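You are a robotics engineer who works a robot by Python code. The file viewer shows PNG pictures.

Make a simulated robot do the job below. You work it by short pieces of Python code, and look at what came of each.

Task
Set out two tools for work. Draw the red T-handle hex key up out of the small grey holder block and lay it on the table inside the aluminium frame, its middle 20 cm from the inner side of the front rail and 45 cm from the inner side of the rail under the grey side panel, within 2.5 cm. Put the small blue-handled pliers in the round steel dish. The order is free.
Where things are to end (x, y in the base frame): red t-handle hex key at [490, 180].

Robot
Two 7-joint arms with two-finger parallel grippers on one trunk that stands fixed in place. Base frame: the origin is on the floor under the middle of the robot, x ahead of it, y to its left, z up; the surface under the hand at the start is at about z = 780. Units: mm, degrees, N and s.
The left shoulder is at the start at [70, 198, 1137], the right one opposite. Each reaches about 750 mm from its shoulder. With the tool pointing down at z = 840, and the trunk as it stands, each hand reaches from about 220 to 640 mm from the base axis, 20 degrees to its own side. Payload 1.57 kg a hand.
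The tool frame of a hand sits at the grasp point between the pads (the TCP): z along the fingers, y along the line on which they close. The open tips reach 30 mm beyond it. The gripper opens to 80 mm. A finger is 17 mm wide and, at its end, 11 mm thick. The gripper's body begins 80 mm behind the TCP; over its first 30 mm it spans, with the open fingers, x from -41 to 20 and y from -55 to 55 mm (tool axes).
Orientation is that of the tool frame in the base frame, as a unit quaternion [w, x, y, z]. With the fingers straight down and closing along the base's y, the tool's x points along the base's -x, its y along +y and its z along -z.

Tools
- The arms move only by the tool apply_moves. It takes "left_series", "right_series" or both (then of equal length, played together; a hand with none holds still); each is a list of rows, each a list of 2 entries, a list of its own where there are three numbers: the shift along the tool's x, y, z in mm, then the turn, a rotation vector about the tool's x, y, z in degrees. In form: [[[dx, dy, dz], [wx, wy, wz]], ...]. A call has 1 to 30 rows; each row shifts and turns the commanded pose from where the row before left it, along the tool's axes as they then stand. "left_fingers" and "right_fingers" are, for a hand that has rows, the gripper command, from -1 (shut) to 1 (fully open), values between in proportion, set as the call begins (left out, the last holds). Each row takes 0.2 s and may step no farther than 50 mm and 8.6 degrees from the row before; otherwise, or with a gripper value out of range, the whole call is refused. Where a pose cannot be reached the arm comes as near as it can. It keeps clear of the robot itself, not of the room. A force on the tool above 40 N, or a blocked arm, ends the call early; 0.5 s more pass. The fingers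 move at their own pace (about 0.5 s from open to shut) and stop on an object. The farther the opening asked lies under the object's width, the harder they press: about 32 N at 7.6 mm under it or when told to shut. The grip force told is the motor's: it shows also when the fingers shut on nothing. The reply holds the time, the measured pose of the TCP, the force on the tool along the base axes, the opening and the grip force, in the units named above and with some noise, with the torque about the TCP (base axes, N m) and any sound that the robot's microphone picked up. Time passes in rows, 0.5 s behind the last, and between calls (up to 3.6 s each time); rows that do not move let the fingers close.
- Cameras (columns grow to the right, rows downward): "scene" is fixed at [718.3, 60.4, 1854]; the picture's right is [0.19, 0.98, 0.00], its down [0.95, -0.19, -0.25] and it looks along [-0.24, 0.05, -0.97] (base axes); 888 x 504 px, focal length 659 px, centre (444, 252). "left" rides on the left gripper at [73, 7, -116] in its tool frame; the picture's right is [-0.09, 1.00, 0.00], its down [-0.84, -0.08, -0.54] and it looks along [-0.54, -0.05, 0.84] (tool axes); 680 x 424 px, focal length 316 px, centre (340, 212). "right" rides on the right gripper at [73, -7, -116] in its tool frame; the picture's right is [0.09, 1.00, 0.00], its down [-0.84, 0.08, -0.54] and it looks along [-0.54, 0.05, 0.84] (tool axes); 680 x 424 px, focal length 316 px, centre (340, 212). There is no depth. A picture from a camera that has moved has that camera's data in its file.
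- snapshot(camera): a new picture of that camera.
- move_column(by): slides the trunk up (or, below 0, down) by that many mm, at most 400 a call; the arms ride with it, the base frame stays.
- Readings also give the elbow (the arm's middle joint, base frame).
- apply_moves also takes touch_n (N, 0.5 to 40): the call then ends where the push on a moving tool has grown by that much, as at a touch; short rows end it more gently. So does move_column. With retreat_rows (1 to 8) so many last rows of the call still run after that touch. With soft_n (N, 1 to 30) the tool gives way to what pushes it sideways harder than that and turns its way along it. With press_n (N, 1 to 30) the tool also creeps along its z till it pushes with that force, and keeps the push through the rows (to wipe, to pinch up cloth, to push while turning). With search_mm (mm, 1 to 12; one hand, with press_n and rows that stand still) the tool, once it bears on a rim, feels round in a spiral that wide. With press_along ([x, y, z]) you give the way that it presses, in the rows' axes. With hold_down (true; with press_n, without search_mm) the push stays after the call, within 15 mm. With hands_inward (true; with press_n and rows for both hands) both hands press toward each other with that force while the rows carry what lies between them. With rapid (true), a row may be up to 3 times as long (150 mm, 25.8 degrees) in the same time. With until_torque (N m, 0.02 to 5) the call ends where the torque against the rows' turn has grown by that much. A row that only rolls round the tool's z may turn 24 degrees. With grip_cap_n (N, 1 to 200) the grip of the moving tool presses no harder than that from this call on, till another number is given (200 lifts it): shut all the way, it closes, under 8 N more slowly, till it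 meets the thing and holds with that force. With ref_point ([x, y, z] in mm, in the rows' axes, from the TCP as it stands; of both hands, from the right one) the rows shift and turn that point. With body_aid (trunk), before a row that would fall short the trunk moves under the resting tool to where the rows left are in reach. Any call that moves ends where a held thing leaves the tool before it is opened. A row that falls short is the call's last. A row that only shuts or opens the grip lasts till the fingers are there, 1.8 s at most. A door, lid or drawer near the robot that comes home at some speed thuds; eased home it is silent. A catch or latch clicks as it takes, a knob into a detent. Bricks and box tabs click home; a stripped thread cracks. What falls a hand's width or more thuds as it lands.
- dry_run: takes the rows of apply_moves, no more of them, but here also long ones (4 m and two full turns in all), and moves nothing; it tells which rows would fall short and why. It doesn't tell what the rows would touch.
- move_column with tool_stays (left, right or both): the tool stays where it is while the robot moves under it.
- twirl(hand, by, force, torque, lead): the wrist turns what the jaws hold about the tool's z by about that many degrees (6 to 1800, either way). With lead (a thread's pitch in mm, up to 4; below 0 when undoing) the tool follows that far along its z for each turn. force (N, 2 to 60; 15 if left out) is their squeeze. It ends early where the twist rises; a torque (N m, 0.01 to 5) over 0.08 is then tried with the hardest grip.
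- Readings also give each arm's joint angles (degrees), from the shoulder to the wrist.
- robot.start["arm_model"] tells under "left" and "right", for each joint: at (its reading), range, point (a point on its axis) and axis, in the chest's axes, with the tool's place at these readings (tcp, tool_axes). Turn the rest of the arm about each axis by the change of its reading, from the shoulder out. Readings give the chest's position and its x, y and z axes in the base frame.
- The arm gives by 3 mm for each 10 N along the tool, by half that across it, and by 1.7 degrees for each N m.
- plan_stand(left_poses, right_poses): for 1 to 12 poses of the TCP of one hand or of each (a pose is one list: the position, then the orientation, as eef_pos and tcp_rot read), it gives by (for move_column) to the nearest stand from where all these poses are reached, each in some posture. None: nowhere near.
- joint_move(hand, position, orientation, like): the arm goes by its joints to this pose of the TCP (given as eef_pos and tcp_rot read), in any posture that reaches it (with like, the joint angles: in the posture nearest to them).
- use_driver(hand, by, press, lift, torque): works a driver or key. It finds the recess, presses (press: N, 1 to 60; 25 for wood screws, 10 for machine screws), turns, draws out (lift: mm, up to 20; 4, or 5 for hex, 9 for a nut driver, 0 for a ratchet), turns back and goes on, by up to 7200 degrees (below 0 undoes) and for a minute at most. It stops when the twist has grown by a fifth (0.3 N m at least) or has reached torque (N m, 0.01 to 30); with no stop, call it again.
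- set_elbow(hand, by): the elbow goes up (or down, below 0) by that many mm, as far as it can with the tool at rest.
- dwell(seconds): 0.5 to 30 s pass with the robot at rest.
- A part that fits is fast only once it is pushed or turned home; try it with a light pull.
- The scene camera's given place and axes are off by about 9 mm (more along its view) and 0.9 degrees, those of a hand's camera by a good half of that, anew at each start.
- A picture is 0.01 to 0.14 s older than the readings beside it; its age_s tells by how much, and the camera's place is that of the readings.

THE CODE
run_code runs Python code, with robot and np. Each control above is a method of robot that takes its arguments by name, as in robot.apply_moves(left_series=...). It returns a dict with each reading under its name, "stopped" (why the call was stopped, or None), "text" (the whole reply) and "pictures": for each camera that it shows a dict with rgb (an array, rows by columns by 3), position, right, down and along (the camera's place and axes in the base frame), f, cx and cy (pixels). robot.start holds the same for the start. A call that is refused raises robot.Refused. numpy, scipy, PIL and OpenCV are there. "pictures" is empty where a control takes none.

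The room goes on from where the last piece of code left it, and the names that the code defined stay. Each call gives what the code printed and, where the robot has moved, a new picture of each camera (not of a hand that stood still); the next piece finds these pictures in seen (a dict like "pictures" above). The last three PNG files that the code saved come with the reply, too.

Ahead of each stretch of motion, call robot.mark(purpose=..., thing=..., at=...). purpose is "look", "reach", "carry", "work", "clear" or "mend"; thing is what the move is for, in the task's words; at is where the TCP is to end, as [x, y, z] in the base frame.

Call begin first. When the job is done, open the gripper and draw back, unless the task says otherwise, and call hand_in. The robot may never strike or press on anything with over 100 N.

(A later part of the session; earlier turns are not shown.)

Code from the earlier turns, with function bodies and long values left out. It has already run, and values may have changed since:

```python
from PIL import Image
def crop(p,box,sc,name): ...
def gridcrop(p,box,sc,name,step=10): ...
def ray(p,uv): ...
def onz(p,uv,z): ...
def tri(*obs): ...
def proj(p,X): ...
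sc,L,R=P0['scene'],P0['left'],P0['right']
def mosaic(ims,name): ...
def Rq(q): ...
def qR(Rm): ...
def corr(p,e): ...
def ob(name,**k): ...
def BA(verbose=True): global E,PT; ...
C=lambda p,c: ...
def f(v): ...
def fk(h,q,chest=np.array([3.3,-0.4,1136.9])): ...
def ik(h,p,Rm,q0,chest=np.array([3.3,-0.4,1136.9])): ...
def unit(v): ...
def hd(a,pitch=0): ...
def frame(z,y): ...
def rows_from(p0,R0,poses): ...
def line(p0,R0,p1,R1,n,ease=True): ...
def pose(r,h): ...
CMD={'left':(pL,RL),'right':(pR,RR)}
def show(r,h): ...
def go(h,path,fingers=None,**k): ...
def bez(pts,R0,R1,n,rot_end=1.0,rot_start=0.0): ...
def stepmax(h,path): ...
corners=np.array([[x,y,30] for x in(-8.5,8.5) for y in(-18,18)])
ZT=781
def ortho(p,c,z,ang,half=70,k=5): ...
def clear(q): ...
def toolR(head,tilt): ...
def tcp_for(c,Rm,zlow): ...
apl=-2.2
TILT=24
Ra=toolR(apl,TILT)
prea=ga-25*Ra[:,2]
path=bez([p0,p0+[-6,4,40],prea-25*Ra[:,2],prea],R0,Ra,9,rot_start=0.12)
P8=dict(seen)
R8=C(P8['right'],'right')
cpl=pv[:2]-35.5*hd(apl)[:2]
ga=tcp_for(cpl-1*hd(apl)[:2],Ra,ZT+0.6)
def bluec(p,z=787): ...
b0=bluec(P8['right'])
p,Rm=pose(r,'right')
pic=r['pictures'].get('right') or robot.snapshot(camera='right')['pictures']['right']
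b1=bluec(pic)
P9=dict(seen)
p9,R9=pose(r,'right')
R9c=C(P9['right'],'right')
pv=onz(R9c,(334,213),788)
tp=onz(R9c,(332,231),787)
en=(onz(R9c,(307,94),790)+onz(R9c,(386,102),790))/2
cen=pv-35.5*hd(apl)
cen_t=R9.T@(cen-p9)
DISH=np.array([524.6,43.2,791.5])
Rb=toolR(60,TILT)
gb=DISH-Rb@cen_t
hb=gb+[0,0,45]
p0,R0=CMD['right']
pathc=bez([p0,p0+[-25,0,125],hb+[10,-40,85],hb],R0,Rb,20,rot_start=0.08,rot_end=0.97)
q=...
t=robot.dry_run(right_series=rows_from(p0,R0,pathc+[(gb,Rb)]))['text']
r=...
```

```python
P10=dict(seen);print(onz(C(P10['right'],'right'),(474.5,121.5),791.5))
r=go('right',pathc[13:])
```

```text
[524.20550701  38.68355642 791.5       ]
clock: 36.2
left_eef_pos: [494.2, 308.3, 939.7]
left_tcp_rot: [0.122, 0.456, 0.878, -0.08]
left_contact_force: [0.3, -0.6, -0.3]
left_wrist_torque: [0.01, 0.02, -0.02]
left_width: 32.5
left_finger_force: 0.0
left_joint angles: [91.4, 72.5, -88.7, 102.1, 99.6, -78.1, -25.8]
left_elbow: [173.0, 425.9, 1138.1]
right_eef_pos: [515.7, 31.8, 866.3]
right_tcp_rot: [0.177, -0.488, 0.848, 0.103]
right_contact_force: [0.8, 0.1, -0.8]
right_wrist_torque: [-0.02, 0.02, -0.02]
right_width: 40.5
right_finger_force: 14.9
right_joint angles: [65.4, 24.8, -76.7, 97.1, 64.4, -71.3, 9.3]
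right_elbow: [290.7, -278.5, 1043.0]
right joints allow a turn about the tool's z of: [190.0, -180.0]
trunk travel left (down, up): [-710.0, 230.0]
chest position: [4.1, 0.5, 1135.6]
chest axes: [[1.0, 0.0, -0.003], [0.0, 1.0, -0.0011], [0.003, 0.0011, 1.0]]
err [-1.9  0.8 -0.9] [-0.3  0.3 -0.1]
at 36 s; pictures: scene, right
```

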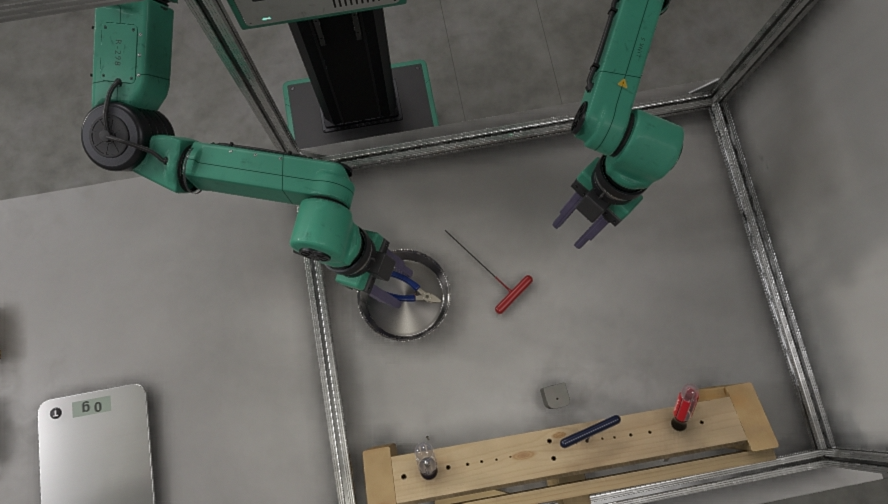

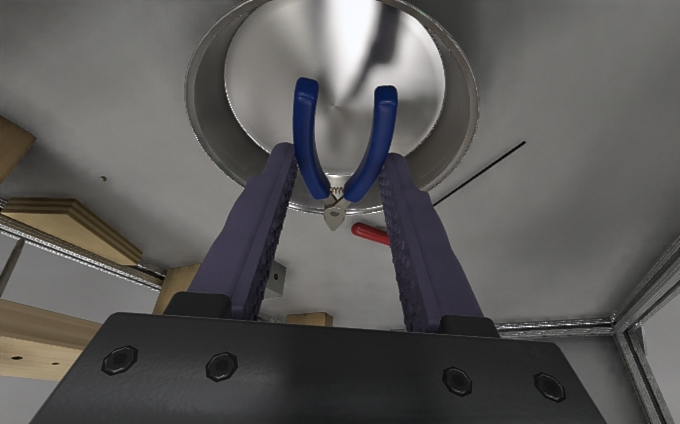

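```python
P11=dict(seen);p,Rm=pose(r,'right');cw=p+Rm@cen_t;print(cw)
R11=C(P11['right'],'right');s11=C(P11['scene'],'scene')
print(onz(R11,(336,106),791.5))
mosaic([ortho(R11,DISH,792,60,80,4),ortho(R11,DISH,cw[2]+6,60,80,4)],'a.png')
mosaic([ortho(s11,DISH,792,60,80,4),ortho(s11,DISH,cw[2]+6,60,80,4)],'b.png')
```

```text
[522.56944018  43.85109656 835.53636136]
[524.0120422   38.32881527 791.5       ]
at 36 s; pictures: a.png, b.png
```

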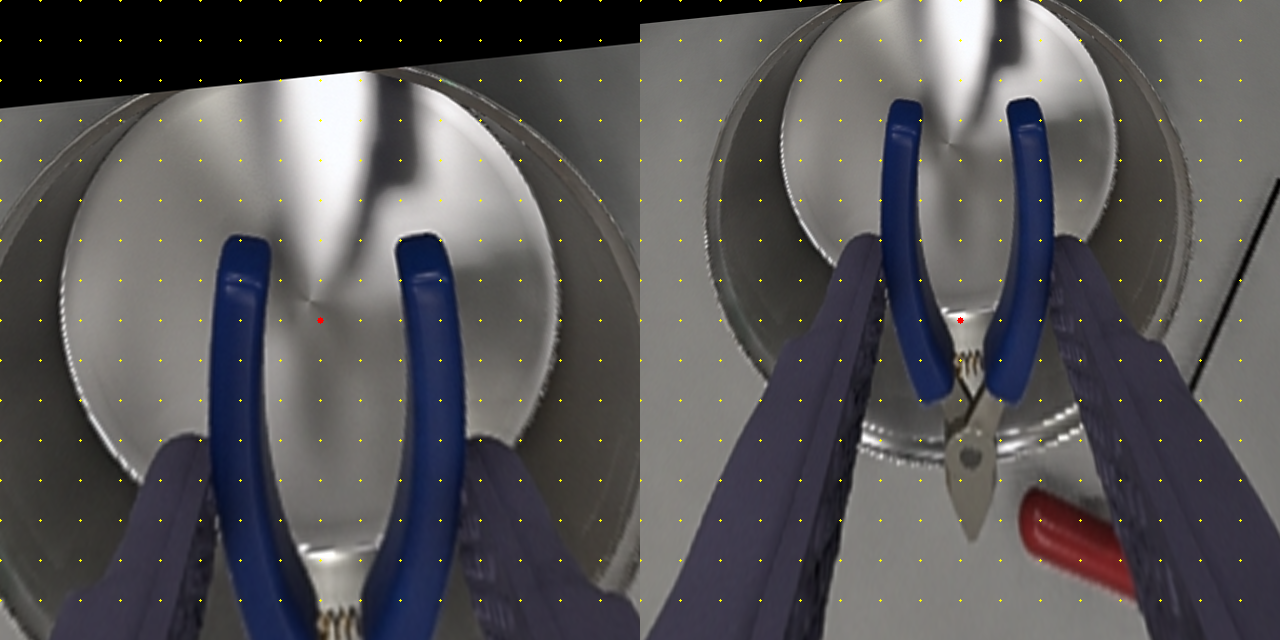

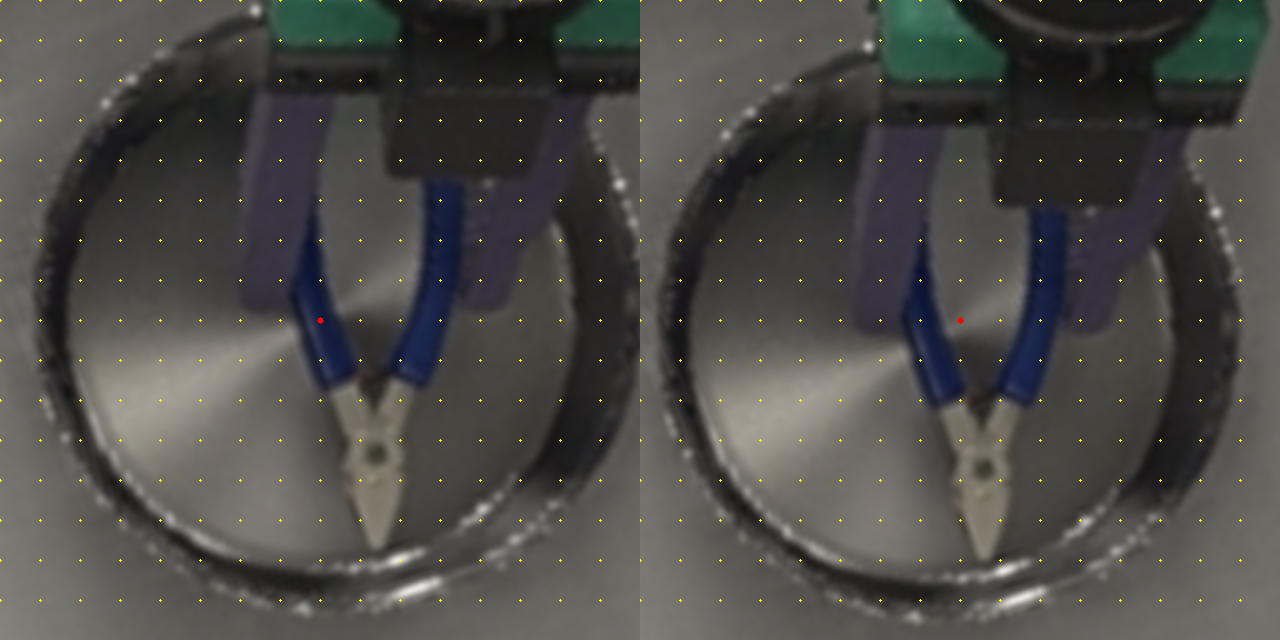

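```python
dl=-5*hd(150)-3.2*hd(60);gb2=gb+dl
robot.mark(purpose='carry',thing='small blue-handled pliers',at=gb2.round().tolist())
path=[(gb+dl*f+[0,0,dz],Rb) for f,dz in [(0.5,35),(0.9,22),(1,11),(1,5),(1,3),(1,1.5),(1,0),(1,-1.5),(1,-3)]]
r=go('right',path,touch_n=2)
p,Rm=pose(r,'right');print(p+Rm@cen_t)
```

```text
clock: 38.9
left_eef_pos: [494.1, 308.2, 939.6]
left_tcp_rot: [0.122, 0.456, 0.878, -0.08]
left_contact_force: [0.2, 0.5, 0.0]
left_wrist_torque: [-0.01, 0.0, 0.0]
left_width: 32.5
left_finger_force: 0.0
left_joint angles: [91.4, 72.4, -88.7, 102.1, 99.6, -78.1, -25.8]
left_elbow: [173.0, 425.9, 1138.1]
right_eef_pos: [518.4, 25.9, 826.6]
right_tcp_rot: [0.179, -0.488, 0.848, 0.104]
right_contact_force: [-0.9, 0.3, -0.1]
right_wrist_torque: [0.02, -0.07, 0.0]
right_width: 40.5
right_finger_force: 15.0
right_joint angles: [61.6, 24.4, -78.7, 93.4, 61.4, -66.6, 7.0]
right_elbow: [282.7, -276.6, 1027.0]
right joints allow a turn about the tool's z of: [190.0, -180.0]
trunk travel left (down, up): [-709.0, 231.0]
chest position: [3.8, 0.5, 1135.5]
chest axes: [[1.0, 0.0, -0.0028], [0.0, 1.0, -0.0011], [0.0028, 0.0011, 1.0]]
stopped in row 7 (right hand): the force on the tool changed by as much as was asked; the commanded pose now lies on the row's line, as far along as the tool got
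err [-1.9  0.2  7.4] [-0.   0.1 -0.1]
[525.34442056  38.06285057 795.89723647]
at 39 s; pictures: scene, right
```

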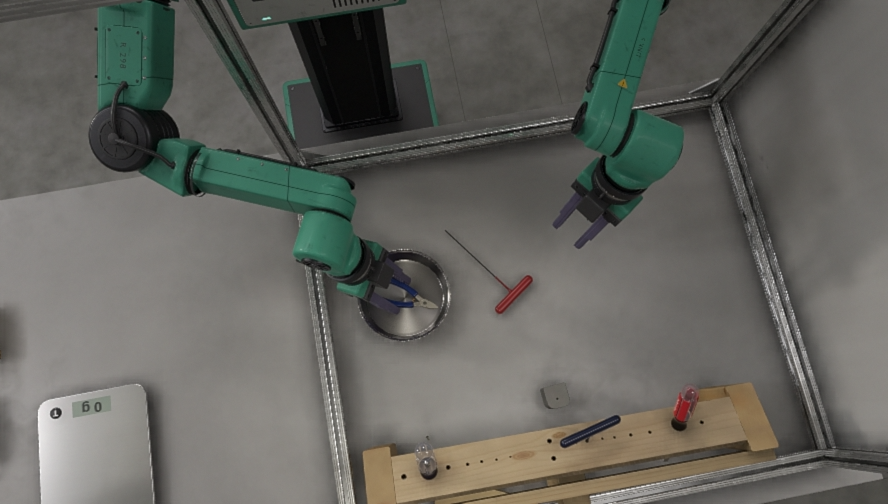

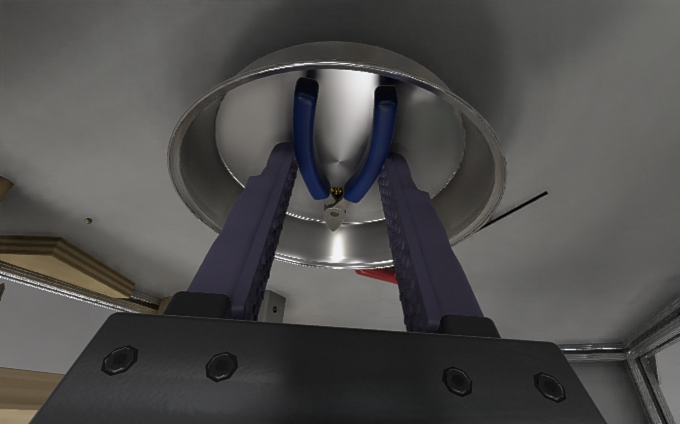

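```python
p0,R0=CMD['right'];p1=p0+[0,0,-2.2];pe=np.array([505,-130,945.])
robot.mark(purpose='clear',thing='small blue-handled pliers',at=pe.tolist())
r=go('right',[(p1,R0)]*3,fingers=0.72)
if r['right_width']>65 and not r['stopped']:
    r=go('right',bez([p1,p1+[0,0,110],pe],R0,R0,10))
```

```text
clock: 39.5
left_eef_pos: [494.0, 308.4, 939.8]
left_tcp_rot: [0.122, 0.456, 0.878, -0.08]
left_contact_force: [1.0, 0.0, 0.4]
left_mean force: [-0.05, -0.35, -0.33]
left_wrist_torque: [0.02, -0.01, 0.02]
left_width: 32.5
left_finger_force: 0.1
left_joint angles: [91.4, 72.4, -88.7, 102.0, 99.6, -78.0, -25.8]
left_elbow: [173.0, 425.9, 1138.1]
right_eef_pos: [518.1, 26.2, 825.4]
right_tcp_rot: [0.177, -0.492, 0.846, 0.103]
right_contact_force: [-0.7, -0.4, 1.8]
right_mean force: [-1.04, 0.24, 1.36]
right_wrist_torque: [-0.05, -0.04, -0.01]
right_width: 68.7
right_finger_force: 0.0
right_joint angles: [61.6, 24.2, -78.7, 93.1, 61.6, -66.5, 6.3]
right_elbow: [285.3, -272.4, 1026.8]
right joints allow a turn about the tool's z of: [190.0, -180.0]
trunk travel left (down, up): [-709.0, 231.0]
chest position: [3.6, 0.5, 1135.6]
chest axes: [[1.0, 0.0, -0.0025], [0.0, 1.0, -0.0011], [0.0025, 0.0011, 1.0]]
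err [-0.3  0.3  1. ] [-0.3  0.   0.5]
clock: 41.9
left_eef_pos: [494.0, 307.6, 940.1]
left_tcp_rot: [0.122, 0.456, 0.878, -0.08]
left_contact_force: [0.3, 1.1, 0.0]
left_wrist_torque: [0.01, 0.01, -0.01]
left_width: 32.5
left_finger_force: 0.0
left_joint angles: [91.4, 72.4, -88.7, 102.0, 99.6, -78.1, -25.8]
left_elbow: [173.0, 425.9, 1138.1]
right_eef_pos: [505.6, -132.1, 945.0]
right_tcp_rot: [0.179, -0.491, 0.846, 0.103]
right_contact_force: [0.8, 0.2, -1.2]
right_wrist_torque: [0.0, -0.03, 0.03]
right_width: 68.6
right_finger_force: 0.0
right_joint angles: [67.2, 53.7, -63.0, 112.7, 82.8, -78.7, -5.5]
right_elbow: [228.9, -387.1, 1084.0]
right joints allow a turn about the tool's z of: [180.0, -160.0]
trunk travel left (down, up): [-709.0, 231.0]
chest position: [1.9, 0.6, 1135.2]
chest axes: [[1.0, 0.0, -0.0025], [0.0, 1.0, -0.0002], [0.0025, 0.0002, 1.0]]
err [ 0.6 -2.1  0. ] [-0.1 -0.1  0.4]
at 42 s; pictures: scene, right
```

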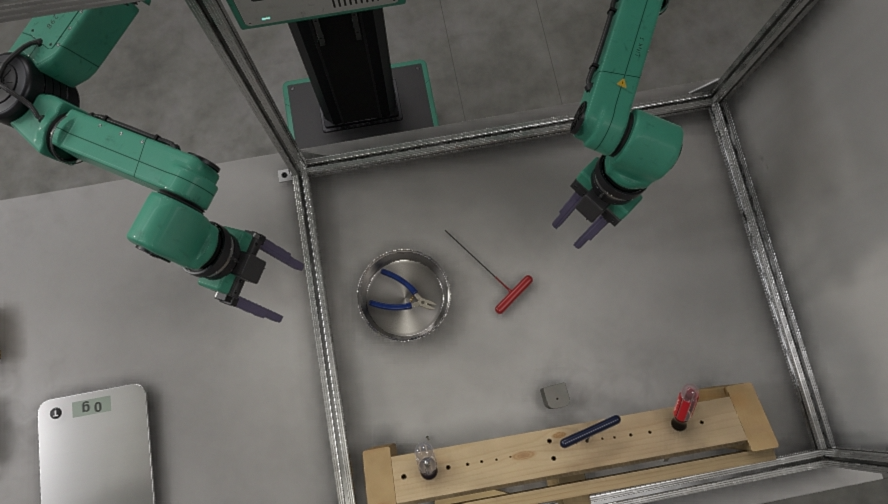

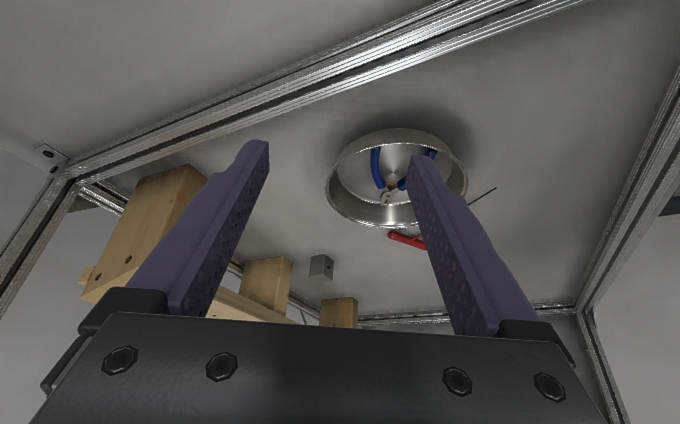

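```python
F=robot.snapshot(camera='scene')['pictures']['scene'];Fc=C(F,'scene')
gridcrop(F,(345,215,545,355),6,'a.png')
dif=np.abs(F['rgb'].astype(int)-sc['rgb'].astype(int));Image.fromarray(np.clip(dif*3,0,255).astype(np.uint8)).save('b.png')
m=(onz(Fc,(445.5,230.5),782)+onz(Fc,(517,297.5),787))/2
fr=onz(Fc,(680,112),781);lf=onz(Fc,(712,125),781)
print(m.round(1),'from front rail',round(m[0]-fr[0]),'from side rail',round(lf[1]-m[1]))
```

```text
[489.  177.4 784.5] from front rail 208 from side rail 455
at 42 s; pictures: a.png, b.png
```

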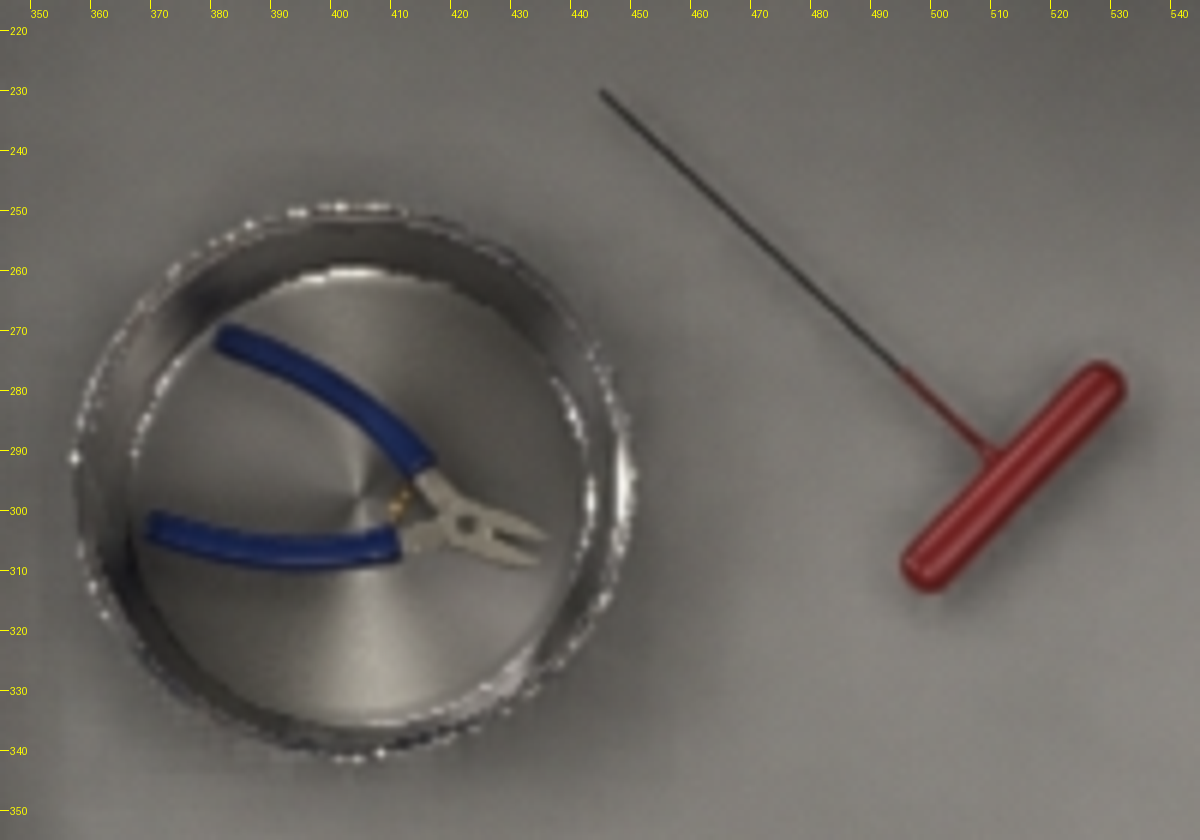

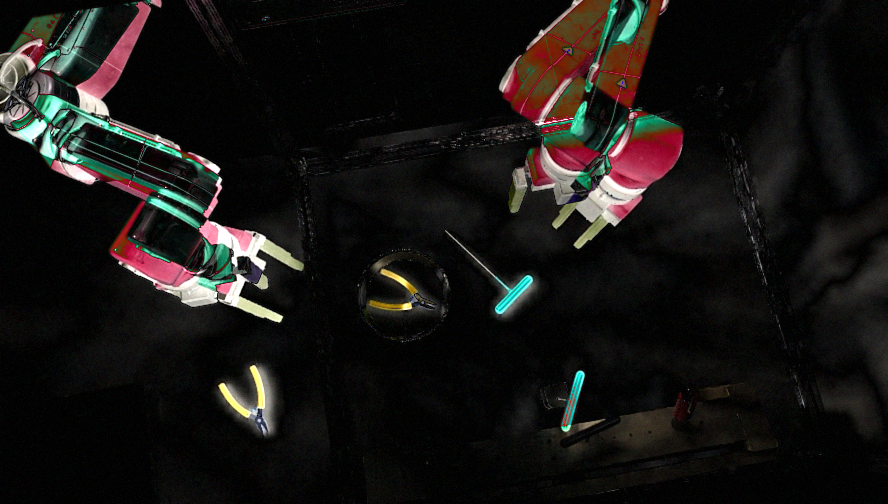

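Request:
hand_in()

```text
Handed in.
```

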